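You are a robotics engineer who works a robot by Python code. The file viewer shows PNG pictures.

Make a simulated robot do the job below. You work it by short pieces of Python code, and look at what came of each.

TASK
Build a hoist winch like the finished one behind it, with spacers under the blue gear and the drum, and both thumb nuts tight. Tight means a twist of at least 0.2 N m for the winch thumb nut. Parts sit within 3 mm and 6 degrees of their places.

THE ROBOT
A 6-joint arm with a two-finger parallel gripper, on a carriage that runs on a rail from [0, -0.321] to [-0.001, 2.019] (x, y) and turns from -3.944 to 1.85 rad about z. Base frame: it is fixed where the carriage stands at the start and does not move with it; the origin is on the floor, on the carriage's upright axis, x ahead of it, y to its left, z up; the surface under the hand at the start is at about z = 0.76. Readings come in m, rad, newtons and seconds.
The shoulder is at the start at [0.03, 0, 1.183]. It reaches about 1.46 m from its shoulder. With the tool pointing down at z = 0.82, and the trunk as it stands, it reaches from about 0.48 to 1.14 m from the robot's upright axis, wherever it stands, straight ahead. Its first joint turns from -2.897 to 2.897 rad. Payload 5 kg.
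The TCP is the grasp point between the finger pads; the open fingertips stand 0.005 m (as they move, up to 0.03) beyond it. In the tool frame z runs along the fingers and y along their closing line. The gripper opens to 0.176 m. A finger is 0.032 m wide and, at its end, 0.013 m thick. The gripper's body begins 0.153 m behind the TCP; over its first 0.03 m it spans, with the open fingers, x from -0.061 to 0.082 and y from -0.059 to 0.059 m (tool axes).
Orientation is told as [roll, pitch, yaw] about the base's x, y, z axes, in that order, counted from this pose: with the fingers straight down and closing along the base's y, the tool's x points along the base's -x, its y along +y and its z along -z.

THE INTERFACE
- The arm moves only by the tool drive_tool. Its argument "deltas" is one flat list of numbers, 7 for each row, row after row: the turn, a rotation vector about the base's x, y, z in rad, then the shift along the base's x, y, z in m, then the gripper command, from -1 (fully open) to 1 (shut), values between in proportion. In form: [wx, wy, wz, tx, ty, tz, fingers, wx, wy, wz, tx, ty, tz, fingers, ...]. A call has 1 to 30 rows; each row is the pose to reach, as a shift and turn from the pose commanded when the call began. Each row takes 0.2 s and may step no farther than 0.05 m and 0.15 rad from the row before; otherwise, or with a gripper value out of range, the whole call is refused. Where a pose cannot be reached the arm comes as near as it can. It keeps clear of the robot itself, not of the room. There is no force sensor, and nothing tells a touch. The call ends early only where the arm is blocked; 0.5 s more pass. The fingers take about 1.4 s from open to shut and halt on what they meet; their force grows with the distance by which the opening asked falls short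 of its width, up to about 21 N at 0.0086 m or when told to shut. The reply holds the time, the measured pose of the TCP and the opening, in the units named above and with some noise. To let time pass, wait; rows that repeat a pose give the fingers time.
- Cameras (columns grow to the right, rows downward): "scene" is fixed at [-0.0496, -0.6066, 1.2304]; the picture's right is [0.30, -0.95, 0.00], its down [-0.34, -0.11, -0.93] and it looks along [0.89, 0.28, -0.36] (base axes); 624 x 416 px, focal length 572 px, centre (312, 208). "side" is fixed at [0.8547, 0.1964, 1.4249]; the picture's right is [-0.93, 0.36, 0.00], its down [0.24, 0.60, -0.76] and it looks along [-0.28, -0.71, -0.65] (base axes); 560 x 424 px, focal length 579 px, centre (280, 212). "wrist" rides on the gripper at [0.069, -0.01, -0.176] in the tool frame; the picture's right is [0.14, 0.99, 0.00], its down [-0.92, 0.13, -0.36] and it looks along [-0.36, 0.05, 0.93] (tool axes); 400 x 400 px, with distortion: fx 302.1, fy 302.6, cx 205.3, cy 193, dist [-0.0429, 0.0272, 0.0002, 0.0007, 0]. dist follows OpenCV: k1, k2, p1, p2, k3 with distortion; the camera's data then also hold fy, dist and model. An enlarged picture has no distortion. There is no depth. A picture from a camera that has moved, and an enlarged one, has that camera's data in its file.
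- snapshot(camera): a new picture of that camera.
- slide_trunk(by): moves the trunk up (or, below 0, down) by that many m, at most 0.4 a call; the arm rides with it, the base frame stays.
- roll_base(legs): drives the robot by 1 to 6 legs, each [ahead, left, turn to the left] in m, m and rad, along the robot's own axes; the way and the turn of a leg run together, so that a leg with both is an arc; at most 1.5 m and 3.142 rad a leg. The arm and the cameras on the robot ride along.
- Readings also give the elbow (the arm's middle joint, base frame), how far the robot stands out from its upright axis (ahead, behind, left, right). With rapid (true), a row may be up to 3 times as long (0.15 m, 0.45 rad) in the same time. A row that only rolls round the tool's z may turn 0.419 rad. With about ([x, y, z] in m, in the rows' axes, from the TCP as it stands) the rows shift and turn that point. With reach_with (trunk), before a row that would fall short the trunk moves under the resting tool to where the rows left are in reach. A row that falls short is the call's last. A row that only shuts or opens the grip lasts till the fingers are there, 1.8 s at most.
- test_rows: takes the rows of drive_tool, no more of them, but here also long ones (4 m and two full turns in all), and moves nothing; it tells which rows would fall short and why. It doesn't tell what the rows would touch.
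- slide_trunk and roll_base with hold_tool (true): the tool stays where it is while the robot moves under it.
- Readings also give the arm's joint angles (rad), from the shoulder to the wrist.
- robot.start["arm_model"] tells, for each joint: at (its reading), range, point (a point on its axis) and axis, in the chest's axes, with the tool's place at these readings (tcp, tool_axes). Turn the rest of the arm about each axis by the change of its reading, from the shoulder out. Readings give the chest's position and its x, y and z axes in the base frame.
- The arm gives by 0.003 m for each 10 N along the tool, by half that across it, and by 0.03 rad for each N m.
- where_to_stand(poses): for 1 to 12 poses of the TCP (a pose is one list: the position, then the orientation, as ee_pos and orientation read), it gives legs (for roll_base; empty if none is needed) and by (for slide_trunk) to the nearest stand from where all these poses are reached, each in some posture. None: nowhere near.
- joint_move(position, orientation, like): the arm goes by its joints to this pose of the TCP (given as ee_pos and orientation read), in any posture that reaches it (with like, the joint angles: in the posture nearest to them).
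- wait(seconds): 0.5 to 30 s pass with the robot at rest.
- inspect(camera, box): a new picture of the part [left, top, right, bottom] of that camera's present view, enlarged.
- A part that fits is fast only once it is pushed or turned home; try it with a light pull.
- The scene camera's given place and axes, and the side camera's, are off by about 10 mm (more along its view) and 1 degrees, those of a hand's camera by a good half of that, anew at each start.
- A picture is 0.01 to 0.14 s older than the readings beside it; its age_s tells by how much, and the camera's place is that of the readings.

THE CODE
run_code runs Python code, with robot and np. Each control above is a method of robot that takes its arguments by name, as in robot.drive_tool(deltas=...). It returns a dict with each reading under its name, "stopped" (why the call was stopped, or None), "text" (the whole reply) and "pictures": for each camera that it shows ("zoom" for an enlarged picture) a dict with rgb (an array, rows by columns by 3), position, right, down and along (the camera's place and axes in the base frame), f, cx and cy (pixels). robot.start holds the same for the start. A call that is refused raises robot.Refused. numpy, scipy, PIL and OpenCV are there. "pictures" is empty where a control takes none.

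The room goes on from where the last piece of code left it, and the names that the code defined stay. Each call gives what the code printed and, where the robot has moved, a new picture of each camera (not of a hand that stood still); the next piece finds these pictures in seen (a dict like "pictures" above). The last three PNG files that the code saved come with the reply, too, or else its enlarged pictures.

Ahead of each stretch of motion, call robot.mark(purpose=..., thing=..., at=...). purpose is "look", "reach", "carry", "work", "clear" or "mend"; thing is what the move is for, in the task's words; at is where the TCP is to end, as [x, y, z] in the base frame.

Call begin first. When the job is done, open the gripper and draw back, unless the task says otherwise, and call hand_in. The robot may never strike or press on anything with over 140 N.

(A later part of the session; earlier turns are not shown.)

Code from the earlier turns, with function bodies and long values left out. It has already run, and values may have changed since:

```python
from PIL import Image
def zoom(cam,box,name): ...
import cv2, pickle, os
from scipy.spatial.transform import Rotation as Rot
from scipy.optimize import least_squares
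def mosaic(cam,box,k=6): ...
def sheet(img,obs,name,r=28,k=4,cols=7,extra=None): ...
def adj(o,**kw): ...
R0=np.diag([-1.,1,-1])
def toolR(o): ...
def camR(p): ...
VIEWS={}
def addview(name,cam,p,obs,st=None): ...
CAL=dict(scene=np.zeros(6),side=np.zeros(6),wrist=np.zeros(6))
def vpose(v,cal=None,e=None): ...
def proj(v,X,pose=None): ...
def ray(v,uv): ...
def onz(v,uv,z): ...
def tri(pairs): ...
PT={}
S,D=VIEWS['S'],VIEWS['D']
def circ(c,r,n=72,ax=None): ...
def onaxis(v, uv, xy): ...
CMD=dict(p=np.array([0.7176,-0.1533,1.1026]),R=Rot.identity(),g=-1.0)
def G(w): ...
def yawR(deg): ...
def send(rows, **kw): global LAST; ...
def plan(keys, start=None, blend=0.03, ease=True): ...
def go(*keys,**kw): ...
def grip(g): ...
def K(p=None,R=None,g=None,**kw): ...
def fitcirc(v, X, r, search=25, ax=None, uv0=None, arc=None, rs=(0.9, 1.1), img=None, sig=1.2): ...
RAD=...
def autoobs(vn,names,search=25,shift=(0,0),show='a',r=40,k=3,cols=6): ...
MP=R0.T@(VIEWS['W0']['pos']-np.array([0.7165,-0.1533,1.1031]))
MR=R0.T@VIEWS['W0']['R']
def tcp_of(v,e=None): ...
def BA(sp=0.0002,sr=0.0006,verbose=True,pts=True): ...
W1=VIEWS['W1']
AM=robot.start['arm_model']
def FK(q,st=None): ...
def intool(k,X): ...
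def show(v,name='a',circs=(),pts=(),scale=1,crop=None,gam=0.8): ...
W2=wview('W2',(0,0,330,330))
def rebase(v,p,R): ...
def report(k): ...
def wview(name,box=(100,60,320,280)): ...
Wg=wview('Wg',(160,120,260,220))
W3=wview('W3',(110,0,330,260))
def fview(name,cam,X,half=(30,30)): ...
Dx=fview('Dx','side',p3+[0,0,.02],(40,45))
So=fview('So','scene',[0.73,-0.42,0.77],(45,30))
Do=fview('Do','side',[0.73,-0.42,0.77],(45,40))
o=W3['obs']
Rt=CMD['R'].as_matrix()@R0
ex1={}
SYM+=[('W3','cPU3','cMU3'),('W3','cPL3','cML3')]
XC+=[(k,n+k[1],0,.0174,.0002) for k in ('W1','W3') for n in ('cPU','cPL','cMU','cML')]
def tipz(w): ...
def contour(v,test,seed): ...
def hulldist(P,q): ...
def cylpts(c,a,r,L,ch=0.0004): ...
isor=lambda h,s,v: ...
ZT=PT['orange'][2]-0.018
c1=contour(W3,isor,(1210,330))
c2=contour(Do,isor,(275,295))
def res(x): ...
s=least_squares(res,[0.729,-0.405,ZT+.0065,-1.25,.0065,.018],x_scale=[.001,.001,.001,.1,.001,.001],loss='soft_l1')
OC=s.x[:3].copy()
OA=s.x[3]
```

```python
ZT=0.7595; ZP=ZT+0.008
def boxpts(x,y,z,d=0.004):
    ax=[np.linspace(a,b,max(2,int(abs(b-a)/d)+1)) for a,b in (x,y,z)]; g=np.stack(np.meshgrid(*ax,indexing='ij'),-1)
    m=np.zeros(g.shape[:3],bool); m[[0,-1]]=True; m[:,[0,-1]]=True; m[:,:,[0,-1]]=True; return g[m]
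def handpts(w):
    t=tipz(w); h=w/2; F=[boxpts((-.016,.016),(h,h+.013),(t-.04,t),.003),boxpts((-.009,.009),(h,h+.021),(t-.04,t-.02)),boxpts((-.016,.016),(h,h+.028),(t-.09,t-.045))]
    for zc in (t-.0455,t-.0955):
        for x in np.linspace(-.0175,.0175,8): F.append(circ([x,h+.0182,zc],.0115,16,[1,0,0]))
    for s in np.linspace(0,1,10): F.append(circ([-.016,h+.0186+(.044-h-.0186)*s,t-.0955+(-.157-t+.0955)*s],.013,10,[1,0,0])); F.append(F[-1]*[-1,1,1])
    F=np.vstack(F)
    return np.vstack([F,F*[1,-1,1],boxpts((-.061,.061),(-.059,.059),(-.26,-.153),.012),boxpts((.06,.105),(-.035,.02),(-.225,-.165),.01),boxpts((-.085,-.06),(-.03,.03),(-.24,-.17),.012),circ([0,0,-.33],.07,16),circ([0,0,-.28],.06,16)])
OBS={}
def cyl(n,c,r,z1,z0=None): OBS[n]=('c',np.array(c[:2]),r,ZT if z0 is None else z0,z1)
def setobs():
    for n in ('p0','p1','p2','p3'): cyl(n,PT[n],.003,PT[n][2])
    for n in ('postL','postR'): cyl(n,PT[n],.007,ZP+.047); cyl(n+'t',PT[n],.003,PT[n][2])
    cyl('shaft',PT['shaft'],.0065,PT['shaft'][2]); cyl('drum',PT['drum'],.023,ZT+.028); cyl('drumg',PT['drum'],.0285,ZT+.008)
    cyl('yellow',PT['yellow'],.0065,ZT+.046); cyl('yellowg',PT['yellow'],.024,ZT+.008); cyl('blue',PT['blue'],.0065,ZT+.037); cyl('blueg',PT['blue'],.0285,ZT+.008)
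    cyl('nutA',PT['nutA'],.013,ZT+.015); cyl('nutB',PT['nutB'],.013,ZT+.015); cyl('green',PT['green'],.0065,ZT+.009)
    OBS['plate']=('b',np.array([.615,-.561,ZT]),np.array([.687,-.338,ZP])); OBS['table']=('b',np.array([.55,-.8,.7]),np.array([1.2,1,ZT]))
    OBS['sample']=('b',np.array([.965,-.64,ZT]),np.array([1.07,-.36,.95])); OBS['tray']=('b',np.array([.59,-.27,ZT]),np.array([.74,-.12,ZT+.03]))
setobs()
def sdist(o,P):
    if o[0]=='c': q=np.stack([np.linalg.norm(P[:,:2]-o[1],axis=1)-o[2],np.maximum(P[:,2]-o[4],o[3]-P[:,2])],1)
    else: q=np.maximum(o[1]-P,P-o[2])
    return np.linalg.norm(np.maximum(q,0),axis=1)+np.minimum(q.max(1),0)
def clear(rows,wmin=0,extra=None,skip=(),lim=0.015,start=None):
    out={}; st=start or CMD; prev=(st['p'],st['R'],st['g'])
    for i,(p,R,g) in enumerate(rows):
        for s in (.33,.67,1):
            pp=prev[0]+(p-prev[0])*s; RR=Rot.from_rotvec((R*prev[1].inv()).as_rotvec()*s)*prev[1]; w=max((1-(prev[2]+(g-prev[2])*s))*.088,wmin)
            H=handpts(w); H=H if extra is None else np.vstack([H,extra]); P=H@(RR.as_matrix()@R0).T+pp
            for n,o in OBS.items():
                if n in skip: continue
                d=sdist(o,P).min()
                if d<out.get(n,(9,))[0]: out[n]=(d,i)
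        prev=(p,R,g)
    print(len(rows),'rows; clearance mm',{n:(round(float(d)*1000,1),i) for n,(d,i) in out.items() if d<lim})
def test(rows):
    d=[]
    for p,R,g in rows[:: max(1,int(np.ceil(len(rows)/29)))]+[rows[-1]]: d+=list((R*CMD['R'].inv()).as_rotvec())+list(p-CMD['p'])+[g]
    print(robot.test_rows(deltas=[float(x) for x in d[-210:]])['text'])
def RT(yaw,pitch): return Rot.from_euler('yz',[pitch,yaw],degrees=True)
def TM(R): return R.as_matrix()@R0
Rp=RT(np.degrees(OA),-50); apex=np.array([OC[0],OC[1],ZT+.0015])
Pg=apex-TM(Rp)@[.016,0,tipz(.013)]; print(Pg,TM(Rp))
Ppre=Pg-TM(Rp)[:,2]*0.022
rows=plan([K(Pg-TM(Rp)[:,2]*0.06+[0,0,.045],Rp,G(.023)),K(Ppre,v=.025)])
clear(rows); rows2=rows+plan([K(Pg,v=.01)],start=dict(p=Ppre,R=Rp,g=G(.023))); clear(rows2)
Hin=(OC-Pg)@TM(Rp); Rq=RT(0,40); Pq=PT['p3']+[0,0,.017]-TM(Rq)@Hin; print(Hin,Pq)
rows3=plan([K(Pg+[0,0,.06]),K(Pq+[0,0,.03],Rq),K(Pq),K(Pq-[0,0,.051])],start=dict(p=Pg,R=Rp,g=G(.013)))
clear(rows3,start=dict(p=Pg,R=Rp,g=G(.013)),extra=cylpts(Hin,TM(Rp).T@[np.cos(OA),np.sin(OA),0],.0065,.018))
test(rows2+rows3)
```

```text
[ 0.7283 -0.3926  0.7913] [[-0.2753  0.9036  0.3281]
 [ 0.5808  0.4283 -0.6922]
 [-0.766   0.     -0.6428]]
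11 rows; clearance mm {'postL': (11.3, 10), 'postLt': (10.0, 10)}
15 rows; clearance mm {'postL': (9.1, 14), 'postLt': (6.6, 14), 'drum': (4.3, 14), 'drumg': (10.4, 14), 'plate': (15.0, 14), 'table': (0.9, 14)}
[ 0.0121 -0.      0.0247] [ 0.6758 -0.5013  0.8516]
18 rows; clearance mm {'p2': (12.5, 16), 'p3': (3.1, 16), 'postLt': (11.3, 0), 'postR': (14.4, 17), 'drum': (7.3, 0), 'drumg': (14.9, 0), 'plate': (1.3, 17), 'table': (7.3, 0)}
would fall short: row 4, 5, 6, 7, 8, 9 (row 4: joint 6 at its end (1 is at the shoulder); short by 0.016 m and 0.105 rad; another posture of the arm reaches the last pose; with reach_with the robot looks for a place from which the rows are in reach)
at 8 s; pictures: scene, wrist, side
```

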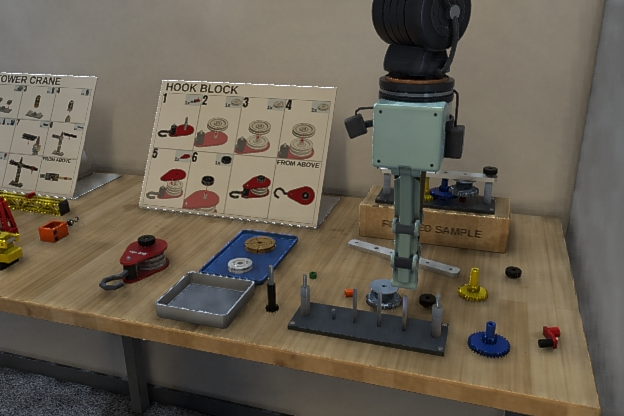

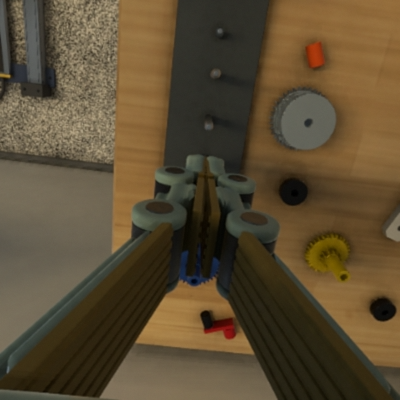

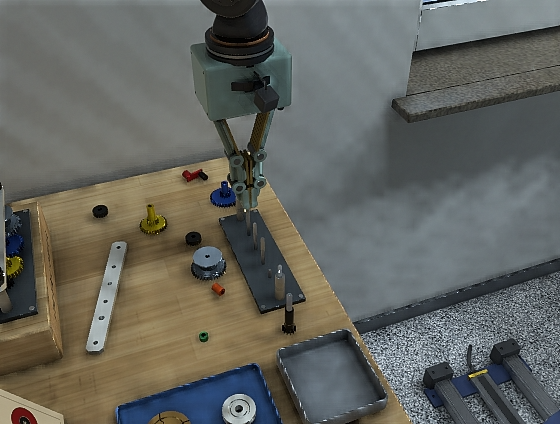

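```python
JI=[0,1,3,4,5,6]; RNG=np.array(AM['range'])
def FKm(q,base=(0,0,0)):
    Rm=np.eye(3);t=np.zeros(3)
    for i in JI:
        ax=np.array(AM['axis'][i]); R=Rot.from_rotvec(ax/np.linalg.norm(ax)*(q[i]-AM['at'][i])).as_matrix(); pt=np.array(AM['point'][i])
        t=t+Rm@(pt-R@pt); Rm=Rm@R
    return Rm@AM['tcp']+t+np.array([0,0,1.183])+base,Rm
def IK(p,R,q0,base=(0,0,0)):
    q=np.array(q0,float); Rm=R.as_matrix()
    def f(x):
        q[JI]=x; a,b=FKm(q,base); return np.concatenate([a-p,0.3*Rot.from_matrix(b@Rm.T).as_rotvec()])
    s=least_squares(f,q[JI].copy()); q[JI]=s.x; return q
def qpath(rows,q0=None,base=(0,0,0),pr=True):
    q=np.array(LAST['joint angles'] if q0 is None else q0); Q=[]
    for p,R,g in rows: q=IK(p,R,q,base); Q.append(q.copy())
    if pr: print('end',Q[-1].round(2),'min',np.min(Q,0).round(2),'max',np.max(Q,0).round(2),'step',np.abs(np.diff(Q,axis=0)).max().round(2))
    return np.array(Q)
for tilt in (50,45,40,35):
  for base in ((0,0,0),(0,0,-.15),(0,-.32,0)):
    Rp=RT(np.degrees(OA),-tilt); Pg=apex-TM(Rp)@[.016,0,tipz(.013)]
    rows=plan([K(Pg-TM(Rp)[:,2]*0.06+[0,0,.045],Rp,G(.023)),K(Pg,v=.025)]); print(tilt,base,end=' '); qpath(rows,base=base)
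```

```text
50 (0, 0, 0) end [ 0.27  1.03  0.    2.14 -2.3   0.89  3.17] min [ 0.22  0.79  0.    1.8  -2.3   0.25  0.97] max [ 0.65  1.03  0.    2.23 -0.09  0.89  3.17] step 0.64
50 (0, 0, -0.15) end [ 0.27  0.78  0.    2.2  -2.16  0.77  2.96] min [ 0.22  0.57  0.    1.76 -2.16  0.38  0.94] max [ 0.65  0.78  0.    2.25 -0.06  0.77  2.96] step 0.46
50 (0, -0.32, 0) end [-0.26  1.03  0.    2.14 -1.78  0.88  3.19] min [-0.32  0.72  0.    2.14 -1.78  0.24  1.51] max [ 0.24  1.03  0.    2.22 -0.22  0.88  3.19] step 0.58
45 (0, 0, 0) end [ 0.3   1.    0.    2.12 -2.29  0.77  3.12] min [ 0.26  0.78  0.    1.8  -2.29  0.26  0.96] max [ 0.65  1.    0.    2.2  -0.08  0.77  3.12] step 0.63
45 (0, 0, -0.15) end [ 0.3   0.75  0.    2.16 -2.1   0.65  2.87] min [ 0.26  0.57  0.    1.75 -2.1   0.38  0.94] max [ 0.65  0.75  0.    2.21 -0.06  0.69  2.87] step 0.43
45 (0, -0.32, 0) end [-0.23  1.    0.    2.15 -1.79  0.79  3.14] min [-0.28  0.72  0.    2.13 -1.79  0.24  1.49] max [ 0.24  1.    0.    2.21 -0.2   0.79  3.14] step 0.52
40 (0, 0, 0) end [ 0.32  0.97  0.    2.09 -2.26  0.65  3.05] min [ 0.29  0.78  0.    1.8  -2.26  0.26  0.96] max [ 0.65  0.97  0.    2.17 -0.08  0.65  3.05] step 0.63
40 (0, 0, -0.15) end [ 0.32  0.73  0.    2.13 -2.    0.53  2.73] min [ 0.29  0.56  0.    1.75 -2.    0.39  0.93] max [ 0.65  0.73  0.    2.16 -0.06  0.69  2.73] step 0.43
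40 (0, -0.32, 0) end [-0.19  0.96  0.    2.14 -1.79  0.69  3.09] min [-0.24  0.72  0.    2.13 -1.79  0.25  1.49] max [ 0.24  0.96  0.    2.2  -0.2   0.69  3.09] step 0.52
35 (0, 0, 0) end [ 0.35  0.95  0.    2.06 -2.21  0.52  2.95] min [ 0.32  0.77  0.    1.8  -2.21  0.26  0.95] max [ 0.65  0.95  0.    2.13 -0.07  0.52  2.95] step 0.58
35 (0, 0, -0.15) end [ 0.35  0.72  0.    2.08 -1.84  0.43  2.54] min [ 0.32  0.56  0.    1.75 -1.84  0.38  0.93] max [ 0.65  0.72  0.    2.11 -0.05  0.69  2.54] step 0.4
35 (0, -0.32, 0) end [-0.15  0.94  0.    2.14 -1.77  0.59  3.02] min [-0.19  0.72  0.    2.13 -1.77  0.25  1.47] max [ 0.24  0.94  0.    2.19 -0.18  0.59  3.02] step 0.45
at 8 s; pictures: none, as the robot has not moved
```

```python
m=mosaic('wrist',[160,240,260,350]); addview('W3b','wrist',m,{},LAST); W3b=VIEWS['W3b']; rebase(W3b,CMD['p'],CMD['R']); W3b['e']=W3['e']
show(W3b,'a',scale=1.5,circs=[(PT['blue'],.0064)])
show(S,'b',crop=(1700,1120,1900,1310),scale=4); show(D,'c',crop=(1070,60,1270,190),scale=4)
```

```text
at 8 s; pictures: a.png, b.png, c.png
```

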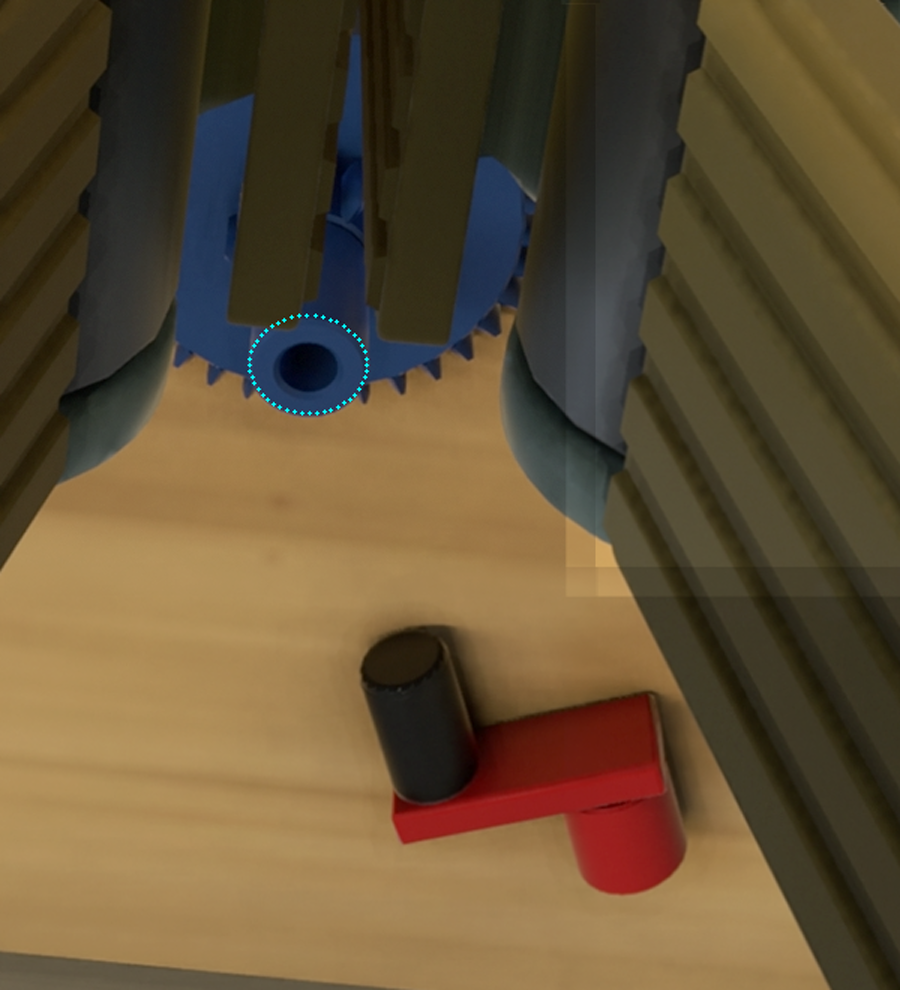

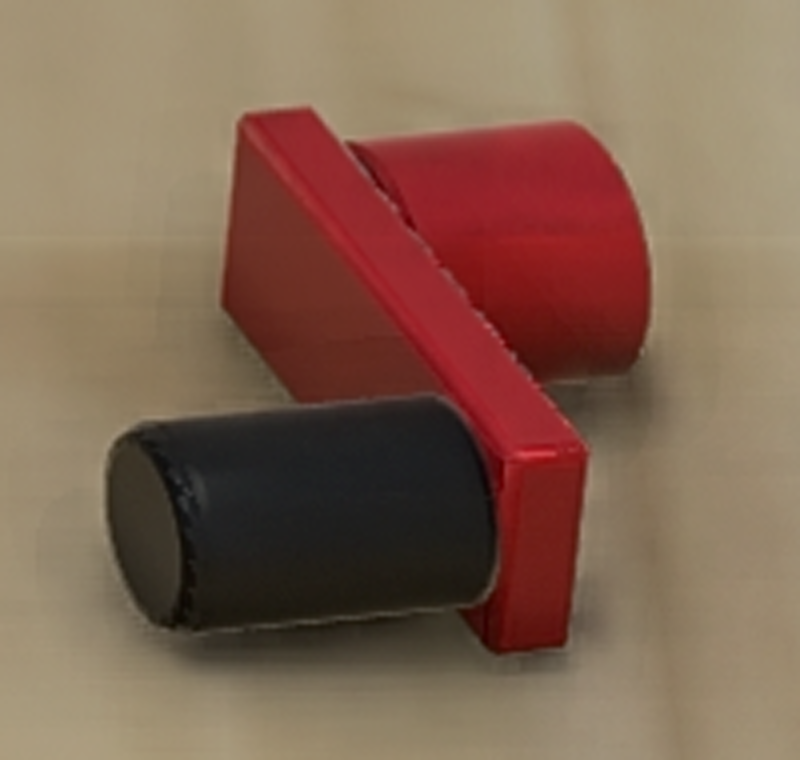

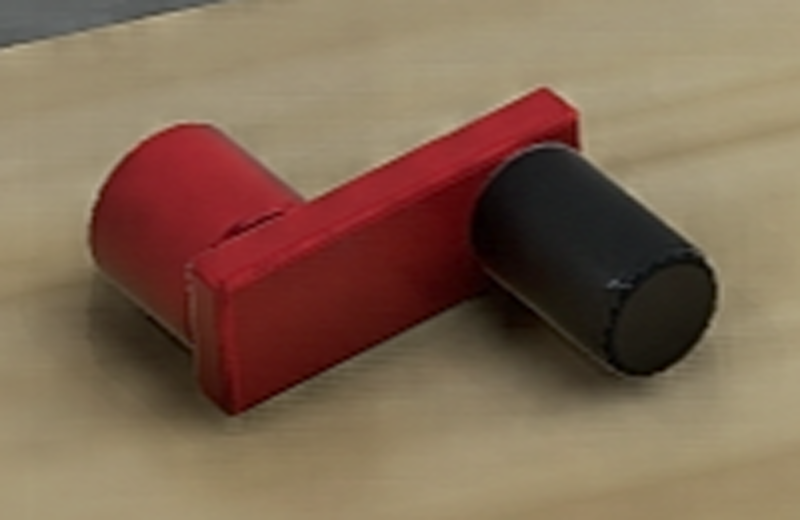

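```python
s_=lambda a,b:(1700+(a+.5)/4-.5,1120+(b+.5)/4-.5); d_=lambda a,b:(1070+(a+.5)/4-.5,60+(b+.5)/4-.5); w_=lambda a,b:(a/1.5,b/1.5)
CK={}
for n,(a,b,c) in dict(farTopK=((241,116),(231,286),(661,766)),farTopS=((312,106),(194,258),(667,795)),farBotK=((221,305),(235,417),(652,692)),nearTopK=((503,457),(579,115),(393,812)),nearTopS=((588,447),(546,86),(404,843)),knob=((146,530),(664,318),(402,660))).items():
    X=tri([(S,s_(*a)),(D,d_(*b)),(W3b,w_(*c))]); CK[n]=X; print(n,X,(proj(S,X)-s_(*a)).round(1),(proj(D,X)-d_(*b)).round(1),(proj(W3b,X)-w_(*c)).round(1))
u=(CK['farTopK']+CK['farTopS']-CK['nearTopK']-CK['nearTopS'])/2; print(np.linalg.norm(u),np.degrees(np.arctan2(u[1],u[0])))
print('table edge',onz(D,(0,290),ZT),onz(D,(1400,3),ZT),onz(S,(1862,500),ZT),onz(S,(2030,1300),ZT),onz(D,(1900,655),ZT))
cy=np.degrees(np.arctan2(u[1],u[0]))-90; cc=(CK['farTopK']+CK['nearTopS'])/2
for tilt in (45,35,25):
  for base in ((0,0,0),(0,0,-.15)):
    Rp=RT(cy,-tilt); Pg=np.array([cc[0],cc[1],ZT+.0015])-TM(Rp)@[.016,0,tipz(.013)]
    rows=plan([K(Pg-TM(Rp)[:,2]*0.06+[0,0,.045],Rp,G(.023)),K(Pg,v=.025)]); print(tilt,base,end=' '); qpath(rows,base=base)
```

```text
farTopK [ 0.7095 -0.6902  0.7733] [-0.3 -0.8] [-2.2 -0.5] [-3.7 -2.5]
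farTopS [ 0.7112 -0.6942  0.7737] [ 0.3 -0.8] [-1.4 -0.7] [-2.3 -2.8]
farBotK [ 0.71   -0.6909  0.7599] [ 0.1 -0.5] [-1.  -0.3] [-1.6 -1.5]
nearTopK [ 0.6773 -0.7027  0.773 ] [ 0.4 -0.3] [-0.1 -0.2] [-0.2 -1. ]
nearTopS [ 0.6791 -0.7072  0.7733] [-0.1 -0.2] [-1.  -0.5] [-1.4 -1.4]
knob [ 0.6761 -0.6847  0.7653] [ 0.7 -0.4] [-0.7 -0.9] [-0.8 -2.9]
0.03455303225456898 21.6143685383085
table edge [ 1.0455 -0.7511  0.7595] [ 0.6025 -0.746   0.7595] [ 1.1825 -0.7492  0.7595] [ 0.6848 -0.7481  0.7595] [ 0.5676 -0.4042  0.7595]
45 (0, 0, 0) end [ 0.69  1.04  0.    1.85 -2.46  0.58  2.92] min [ 0.65  0.83  0.    1.77 -2.46  0.26  0.94] max [ 0.69  1.04  0.    1.97 -0.08  0.58  2.92] step 0.56
45 (0, 0, -0.15) end [ 0.69  0.83  0.    1.89 -2.25  0.45  2.67] min [ 0.65  0.64  0.    1.73 -2.25  0.34  0.92] max [ 0.69  0.83  0.    1.96 -0.06  0.7   2.67] step 0.5
35 (0, 0, 0) end [ 0.72  1.01  0.    1.76 -2.17  0.32  2.59] min [ 0.67  0.84  0.    1.76 -2.17  0.25  0.93] max [ 0.72  1.01  0.    1.86 -0.07  0.5   2.59] step 0.54
35 (0, 0, -0.15) end [ 0.72  0.82  0.    1.78 -1.61  0.27  2.01] min [ 0.67  0.66  0.    1.72 -1.61  0.27  0.9 ] max [ 0.72  0.82  0.    1.84 -0.05  0.71  2.01] step 0.47
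25 (0, 0, 0) end [ 0.75  1.01  0.    1.63 -1.1   0.21  1.5 ] min [ 0.68  0.85  0.    1.63 -1.1   0.21  0.9 ] max [ 0.75  1.01  0.    1.75 -0.06  0.51  1.5 ] step 0.34
25 (0, 0, -0.15) end [ 0.75  0.83  0.    1.64 -0.61  0.32  0.99] min [ 0.68  0.68  0.    1.64 -0.61  0.32  0.85] max [ 0.75  0.83  0.    1.7  -0.05  0.73  0.99] step 0.15
at 8 s; pictures: none, as the robot has not moved
```

```python
Rp=RT(np.degrees(OA),-47); lean=-np.array([np.cos(OA),np.sin(OA),0])
apex=np.array([OC[0],OC[1],ZT+.0015])+lean*.001
Pg=apex-TM(Rp)@[.016,0,tipz(.013)]; Ppre=Pg-TM(Rp)[:,2]*0.022
robot.mark(purpose='mend',thing='fallen orange spacer',at=[float(x) for x in Pg])
r=robot.slide_trunk(by=-0.145,hold_tool=True); LAST=r; print(r['text'])
BASE=np.array([0,0,r['chest position'][2]-1.183])
rows=plan([K(Pg-TM(Rp)[:,2]*0.06+[0,0,.045],Rp,G(.023),w=.1),K(Ppre,v=.025)])
rows2=rows+plan([K(Pg,v=.01)],start=dict(p=Ppre,R=Rp,g=G(.023))); clear(rows2); qpath(rows2,base=BASE); test(rows2)
```

```text
time: 11.0
ee_pos: [0.6511, -0.4994, 0.8671]
orientation: [0.001, -0.002, -1.57]
grip_width: 0.0001
joint angles: [0.677, 0.682, 0.0, 1.714, 0.0, 0.744, 0.892]
elbow: [0.379, -0.2754, 1.5134]
trunk travel left (down, up): [-0.005, 0.345]
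robot x, y, heading: [0.0012, 0.0016, 0.0]
stands out: [0.723, 0.247, 2.249, 0.57]
chest position: [0.0001, -0.0003, 1.0401]
chest axes: [[1.0, 0.0, 0.0001], [0.0, 1.0, 0.0], [-0.0001, 0.0, 1.0]]
18 rows; clearance mm {'postL': (12.3, 17), 'postLt': (5.8, 17), 'drum': (4.1, 17), 'drumg': (10.1, 17), 'table': (0.9, 17)}
end [ 0.28  0.78  0.    2.18 -2.14  0.71  2.92] min [ 0.24  0.58  0.    1.75 -2.14  0.37  0.92] max [ 0.66  0.78  0.    2.23 -0.04  0.71  2.92] step 0.32
every row is in reach
at 11 s; pictures: scene, wrist, side
```

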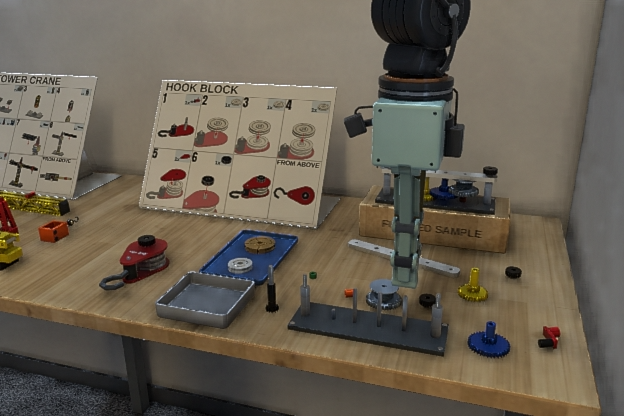

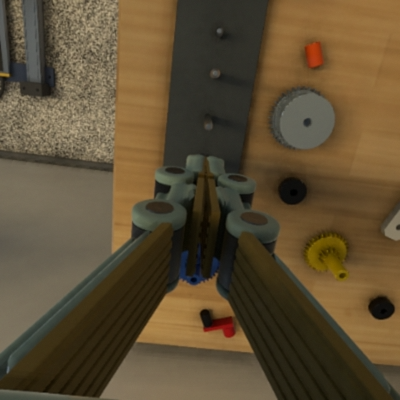

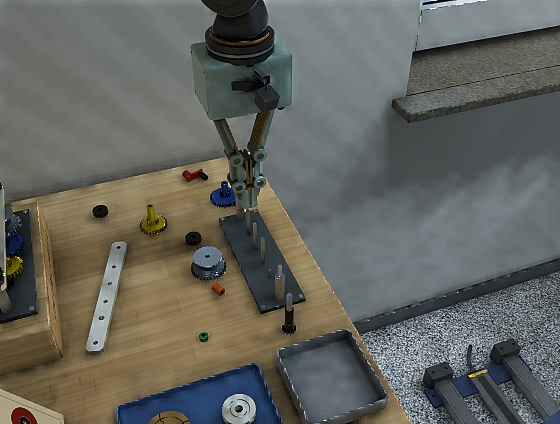

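```python
r=send(rows)
```

```text
t 14.2 pos [0.722, -0.3785, 0.8056] ori [0.001, -0.826, -1.128] w 0.0219 err mm [ 0.32  0.08 -1.22] mrad [-4.9 -3.1  0.9] q [0.264, 0.749, 0.0, 2.206, -2.119, 0.712, 2.923]
at 14 s; pictures: scene, wrist, side
```

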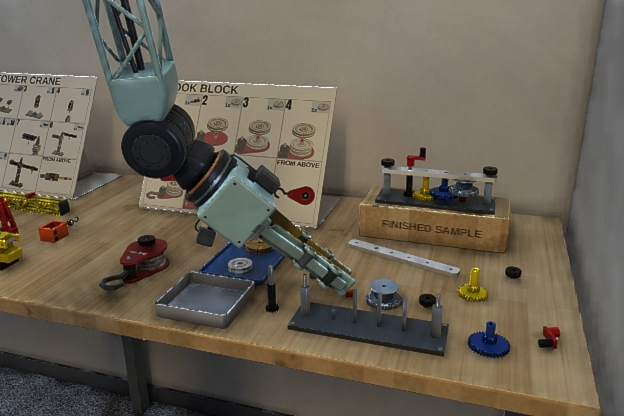

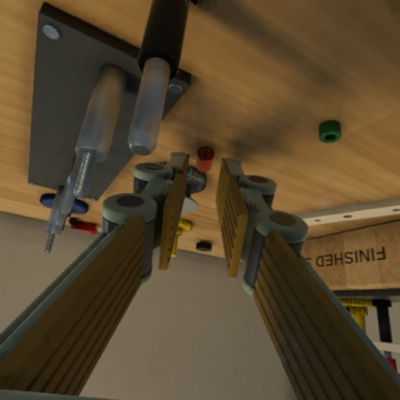

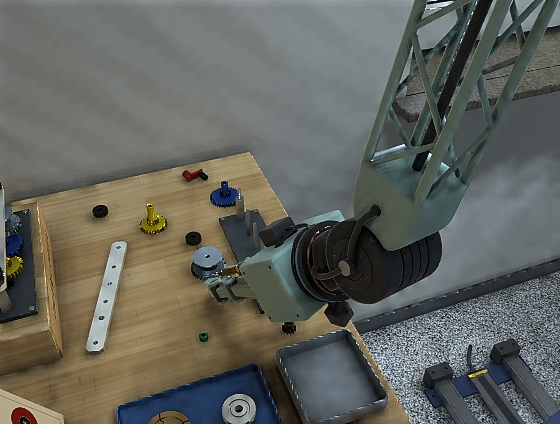

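```python
W4=wview('W4',(90,40,330,260))
def capsT(w): 
    t=tipz(w); return dict(cPU=[.0174,.0193+w/2,t-.0953],cPL=[.0174,.0181+w/2,t-.0454],cMU=[.0174,-.0193-w/2,t-.0953],cML=[.0174,-.0181-w/2,t-.0454])
def padsT(w):
    t=tipz(w); return np.array([[x,s*w/2,t] for x in (-.016,.016) for s in (-1,1)])
def W(X,p=None,R=None): return np.asarray(X)@TM(CMD['R'] if R is None else R).T+(CMD['p'] if p is None else p)
oa=np.array([np.cos(OA),np.sin(OA),0])
show(W4,'a',circs=[(PT[n],RAD[n]) for n in ('drum','nutA','nutB','yellow','rFR','rFL','p0','h5','h4')]+[(OC-oa*.009,.0065,oa)])
S4=fview('S4','scene',CMD['p'],(50,45)); D4=fview('D4','side',CMD['p'],(50,55))
w=LAST['grip_width']; cs=[(W(np.array(x)*[s,1,1]),.0054,TM(CMD['R'])[:,0]) for x in capsT(w).values() for s in (-1,1)]
show(S4,'b',circs=cs,pts=W(padsT(w)),scale=1.5); show(D4,'c',circs=cs,pts=W(padsT(w)),scale=1.5)
```

```text
at 14 s; pictures: a.png, b.png, c.png
```

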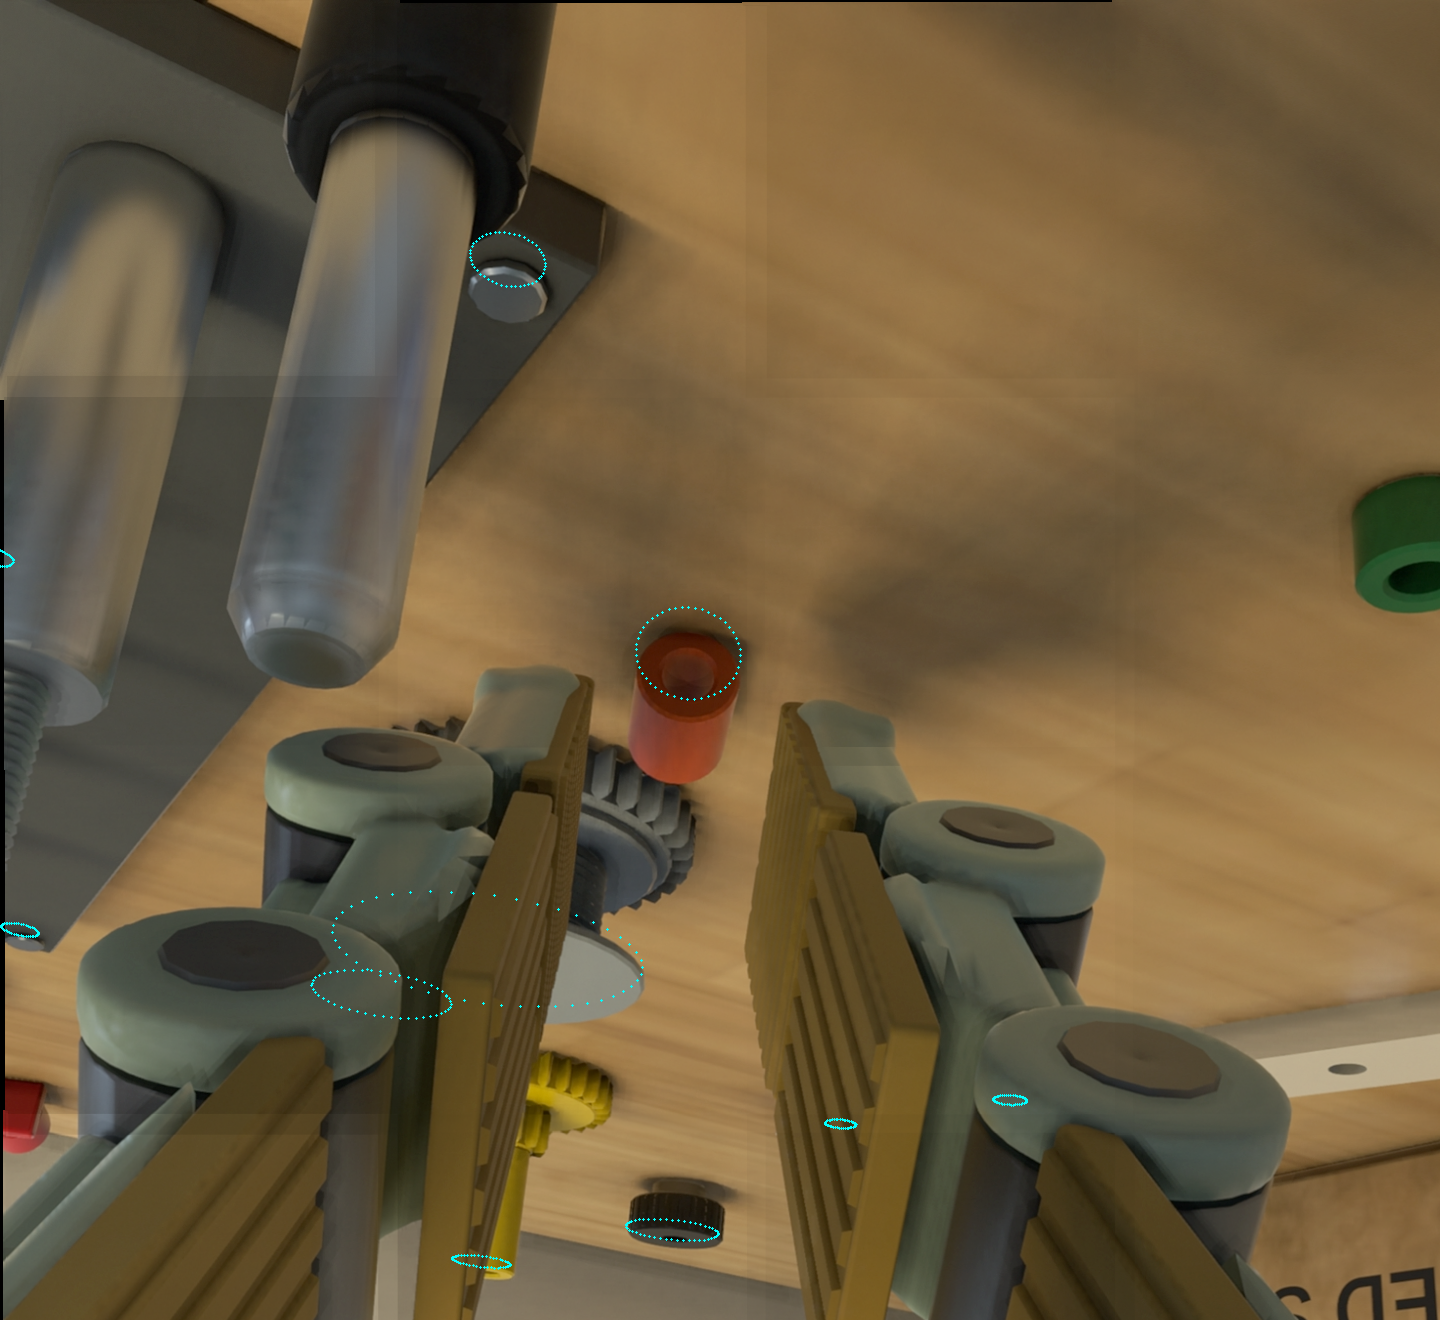

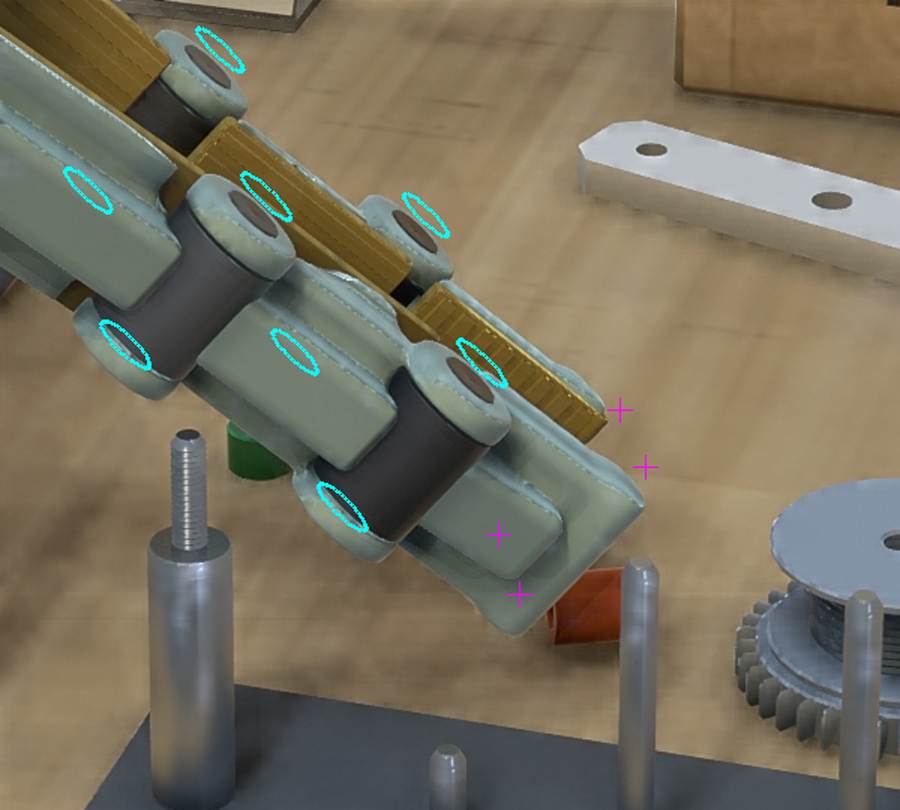

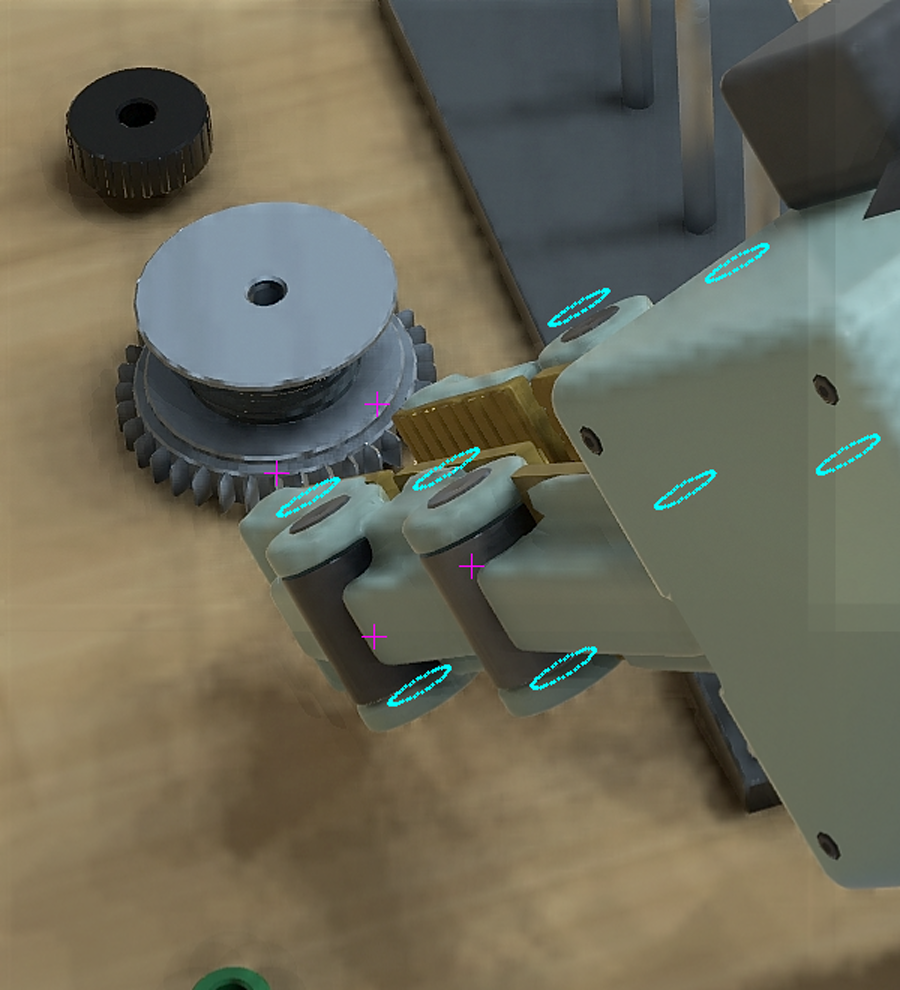

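```python
def locate(capobs,wv=None,wobs=None,w=None,sp=.003,sr=.01,pr=True):
    # capobs: (view,name,side,uv); wobs: {point:uv} in the hand view; gives the true pose of the TCP
    w=LAST['grip_width'] if w is None else w
    def pose(x): return CMD['p']+x[:3],Rot.from_rotvec(x[3:6])*CMD['R']
    def cam(x):
        p,R=pose(x); Rt=TM(R); return vpose(dict(cam='wrist',pos=p+Rt@MP,R=Rt@MR))
    def res(x):
        p,R=pose(x); C=capsT(w+x[6]); r=[x[:3]/sp,x[3:6]/sr,[x[6]/.002]]
        for v,n,s,uv in capobs: r.append((proj(v,W(np.array(C[n])*[s,1,1],p,R))-uv)/.6)
        for n,uv in (wobs or {}).items(): r.append((proj(wv,PT[n],cam(x))-uv)/1.2)
        return np.concatenate(r)
    s=least_squares(res,np.zeros(7),x_scale=.001,loss='soft_l1',f_scale=2); p,R=pose(s.x)
    if wv is not None:
        Rt=TM(R); wv['e']=np.concatenate([p+Rt@MP-wv['pos'],s.x[3:6]])
    if pr: print('true-cmd mm',(s.x[:3]*1000).round(2),'mrad',(s.x[3:6]*1000).round(1),'dw',round(s.x[6]*1000,2),'sd',(np.sqrt(np.diag(np.linalg.inv(s.jac.T@s.jac)))*1000).round(2),'res',s.fun[7:].round(1))
    return p,R
def findcaps(lst,search=4,name='a',w=None):
    out=[];tiles=[]; C=capsT(LAST['grip_width'] if w is None else w)
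    for v,n,s,uv0 in lst:
        X=W(np.array(C[n])*[s,1,1]); uv,rr,sc,E=fitcirc(v,X,.0054,search,ax=TM(CMD['R'])[:,0],uv0=uv0,rs=(.97,1.03)); out.append((v,n,s,uv))
        sheet(v['rgb'],{n:uv},'tmp',r=36,k=3,cols=1,extra={n:E[::3]}); tiles.append(np.array(Image.open('tmp.png')))
    os.remove('tmp.png')
    if name: Image.fromarray(np.hstack(tiles)).save(name+'.png')
    return out
q=lambda a,b:np.array([a,b])/1.5
co=findcaps([(S4,'cPU',-1,q(208,66)),(S4,'cPL',-1,q(414,230)),(S4,'cMU',-1,q(254,213)),(S4,'cML',-1,q(470,379)),(D4,'cPL',-1,q(320,514)),(D4,'cPU',-1,q(458,488)),(D4,'cML',-1,q(589,326))])
pt,Rt_=locate(co)
wo=dict(rFL=(509,298),shaft=(304,654),nutB=(676,1236),green=(1414,578))
sheet(W4['rgb'],wo,'b',r=70,k=2,cols=4)
pt,Rt_=locate([],W4,wo)
pt,Rt_=locate(co,W4,wo)
```

```text
true-cmd mm [-1.29  1.58 -2.79] mrad [-3.2 -0.3 -0.5] dw 0.02 sd [0.12 0.11 0.09 2.21 2.15 1.89 0.18] res [ 0.5  0.2  0.1 -0.6  0.4  0.  -0.  -0.4  0.3  0.1  0.1  0.3  0.4  0.3]
true-cmd mm [-1.58  2.47 -1.53] mrad [-2.6  1.5 -4. ] dw 0.0 sd [0.12 0.21 0.16 1.08 1.14 0.86 2.  ] res [-0.5 -0.8  0.3  0.1  0.5  0.1 -0.2  0.5]
true-cmd mm [-1.24  1.68 -2.47] mrad [-0.9 -0.8 -2.5] dw 0.1 sd [0.07 0.09 0.09 1.5  1.52 0.79 0.2 ] res [ 1.  -2.7  0.3 -2.9  0.2 -2.2 -0.5 -2.  -0.6 -1.4 -1.3 -1.9  0.6 -0.7 -1.7  0.8  0.3  7.1 -1.2  2.6  2.7  2.2]
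at 14 s; pictures: a.png, b.png
```

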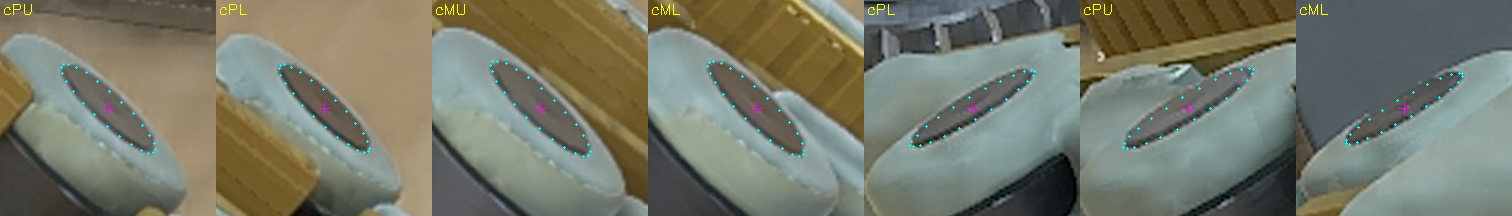

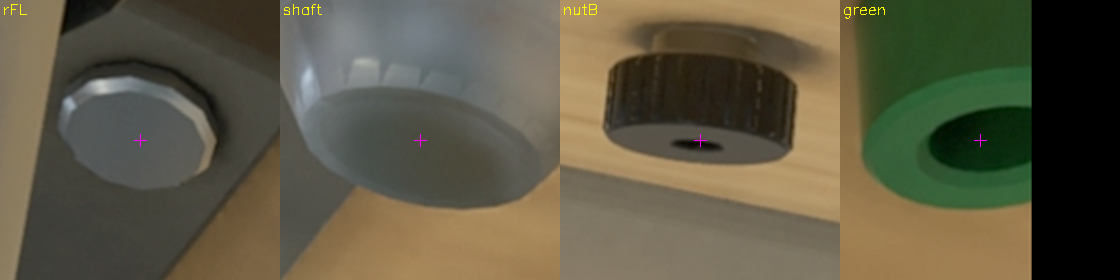

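```python
def tray(v,uv):
    c=CAL['wrist']; pos=MP+MR@c[:3]; R=MR@Rot.from_rotvec(c[3:]).as_matrix()
    d=R@np.array([(uv[0]-v['cx'])/v['f'],(uv[1]-v['cy'])/v['f'],1]); return pos,d/np.linalg.norm(d)
def tplane(v,uv,i,val): p,d=tray(v,uv); return p+d*(val-p[i])/d[i]
for nm,v,sc,uvs in (('W1',W1,1,[W1['obs'][n+'1'] for n in ('cPU','cPL','cMU','cML')]),('W2',W2,.7,[(1193,908),(1087,746),(521,828),(624,688)]),('W4',W4,1,[(1140,1057),(997,826),(244,952),(382,749)]),('Wg',Wg,1.5,[(810,527),(30,430)]),('W3',W3,1,[W3['obs'][n+'3'] for n in ('cPU','cPL','cMU','cML')])):
    print(nm,v['st']['grip_width'],[(tplane(v,np.array(uv)/sc,0,.0174)[1:]*1000).round(1).tolist() for uv in uvs])
```

```text
W1 0.0354 [[37.3, -65.3], [35.9, -15.5], [-37.2, -65.5], [-36.0, -15.3]]
W2 0.0267 [[32.7, -66.4], [31.5, -16.0], [-32.8, -66.0], [-31.5, -15.5]]
W4 0.0219 [[30.3, -66.3], [29.1, -16.2], [-30.4, -66.3], [-29.1, -15.7]]
Wg 0.0129 [[24.3, -17.1], [-23.6, -16.9]]
W3 0.0001 [[18.3, -68.7], [17.3, -18.2], [-18.5, -68.7], [-17.1, -18.5]]
at 14 s; pictures: none, as the robot has not moved
```

```python
def capsT(w): 
    t=tipz(w); return dict(cPU=[.0174,.0193+w/2,t-.0951],cPL=[.0174,.0181+w/2,t-.0451],cMU=[.0174,-.0193-w/2,t-.0951],cML=[.0174,-.0181-w/2,t-.0451])
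pt,Rt_=locate(co); ERR=pt-CMD['p']
print('spacer in tool',(OC-pt)@TM(Rt_))
r=go(K(Pg-ERR,v=.01))
S5=fview('S5','scene',OC+[0,.02,.02],(45,35))
w=LAST['grip_width']; cs=[(W(np.array(x)*[-1,1,1])+ERR,.0054,TM(CMD['R'])[:,0]) for x in capsT(w).values()]
show(S5,'a',circs=cs,pts=W(padsT(w))+ERR,scale=2)
W5=wview('W5',(160,120,260,220)); show(W5,'b',scale=1.5)
```

```text
true-cmd mm [-1.38  1.75 -2.62] mrad [-3.  -0.1 -0.5] dw 0.04 sd [0.12 0.11 0.08 2.19 2.14 1.88 0.17] res [ 0.3 -0.   0.3 -0.4  0.2 -0.2  0.2 -0.1  0.2  0.2  0.2  0.2  0.3  0.4]
spacer in tool [0.0083 0.0006 0.047 ]
t 15.5 pos [0.7315, -0.3947, 0.7945] ori [-0.001, -0.822, -1.126] w 0.0219 err mm [1.55 0.17 0.06] mrad [-1.8 -0.1  1.4] q [0.284, 0.773, 0.0, 2.175, -2.138, 0.703, 2.916]
at 15 s; pictures: scene, wrist, side, a.png, b.png
```

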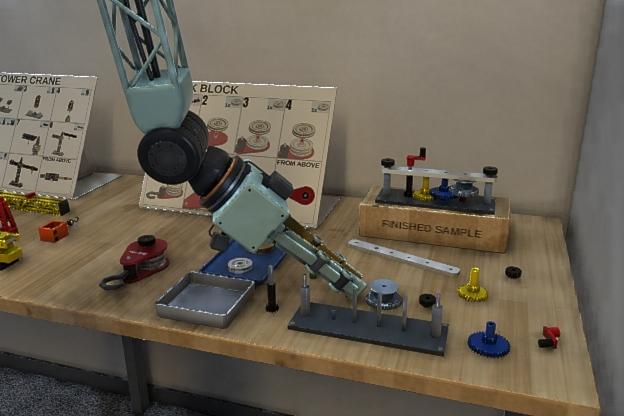

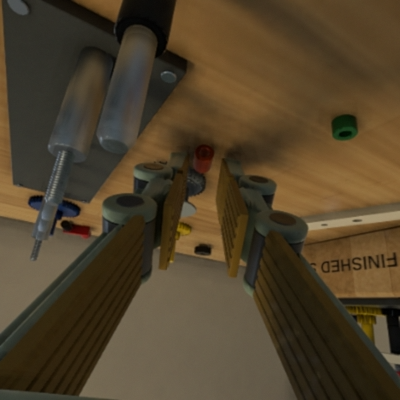

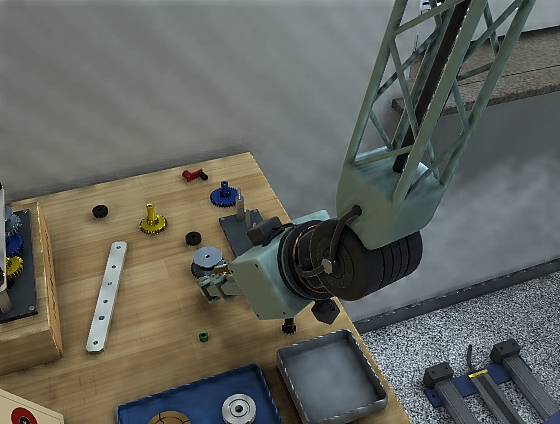

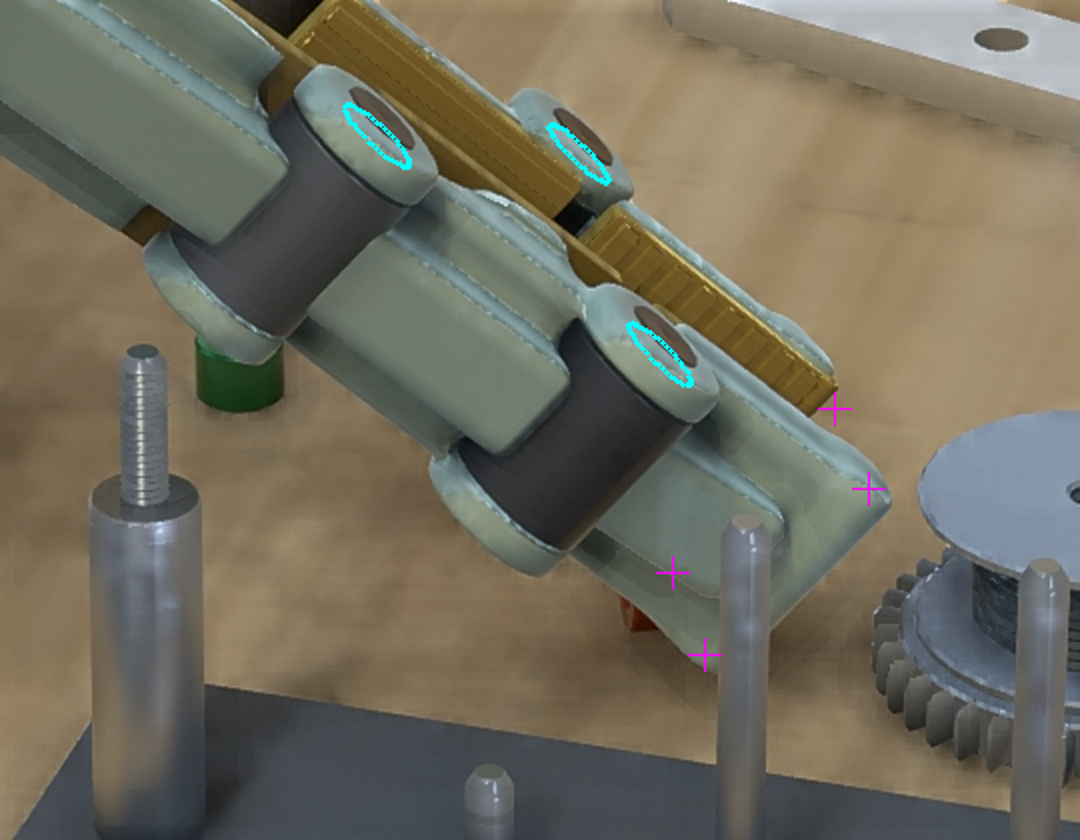

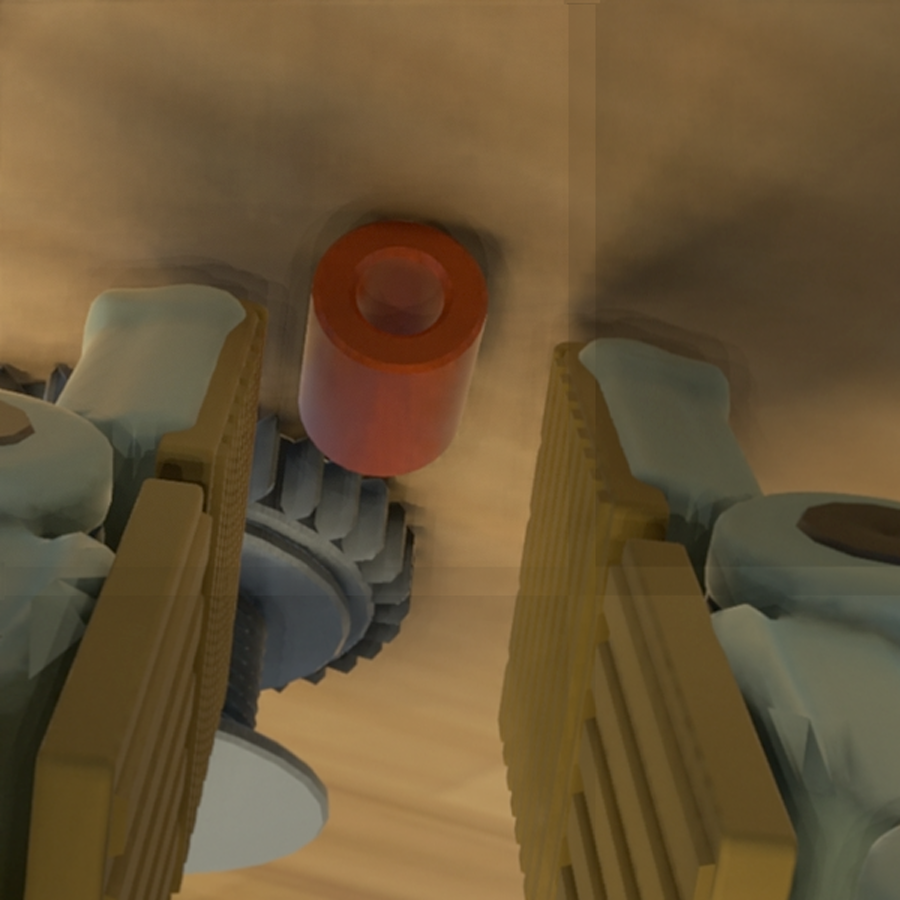

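```python
D5=fview('D5','side',CMD['p'],(40,40)); q=lambda a,b:np.array([a,b])/2
C=capsT(LAST['grip_width'])
lst=[(S5,'cPL',-1,q(583,136)),(S5,'cMU',-1,q(382,118)),(S5,'cML',-1,q(666,337))]+[(D5,n,-1,proj(D5,W(np.array(C[n])*[-1,1,1]))) for n in ('cPL','cPU','cML')]
co=findcaps(lst,search=8); pt,Rt_=locate(co)
print('spacer in tool',(OC-pt)@TM(Rt_),'pad corners',W(padsT(.022),pt,Rt_),ZT)
```

```text
true-cmd mm [ 0.15  1.47 -0.76] mrad [-1.3 -0.7  0.8] dw 0.02 sd [0.12 0.13 0.09 2.46 2.17 2.01 0.18] res [ 0.5 -0.1  0.1 -0.2  0.  -0.1 -0.2  0.3  0.3 -0.   0.3  0.2]
spacer in tool [ 0.0136 -0.0013  0.0259] pad corners [[ 0.7339 -0.4271  0.7857]
 [ 0.7538 -0.4176  0.7858]
 [ 0.7246 -0.4074  0.7623]
 [ 0.7444 -0.3979  0.7623]] 0.7595
at 15 s; pictures: a.png
```

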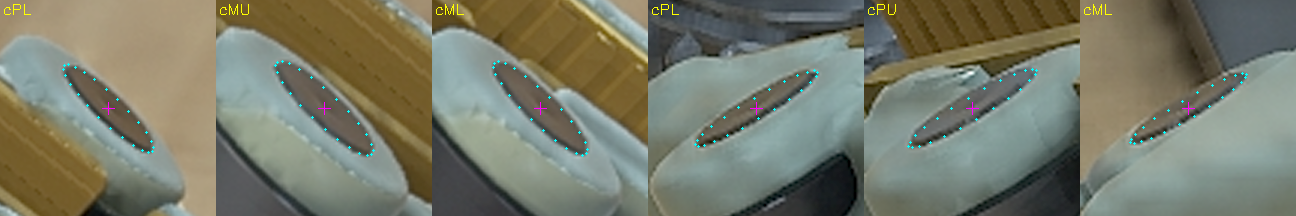

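```python
p=CMD['p']+[-.0011,-.0005,-.0017]
r=send([(p,CMD['R'],G(.0225)),(p,CMD['R'],G(.0225)),(p,CMD['R'],G(.014)),(p,CMD['R'],G(.008)),(p,CMD['R'],G(.008)),(p,CMD['R'],G(.008))])
W6=wview('W6',(160,120,260,220)); show(W6,'a',scale=1.5)
r=go(K(p+lean*.004+[0,0,.015],v=.008))
W7=wview('W7',(160,120,260,220)); show(W7,'b',scale=1.5)
```

```text
t 17.5 pos [0.73, -0.396, 0.793] ori [0.001, -0.822, -1.128] w 0.0126 err mm [ 1.15 -0.63  0.26] mrad [-1.2 -1.3  0.9] q [0.286, 0.775, 0.0, 2.176, -2.145, 0.705, 2.923]
t 18.3 pos [0.7273, -0.3908, 0.8079] ori [0.002, -0.819, -1.126] w 0.0126 err mm [0.16 0.96 0.16] mrad [ 1.8 -0.7  3.6] q [0.281, 0.749, 0.0, 2.185, -2.121, 0.696, 2.901]
at 18 s; pictures: scene, wrist, side, a.png, b.png
```

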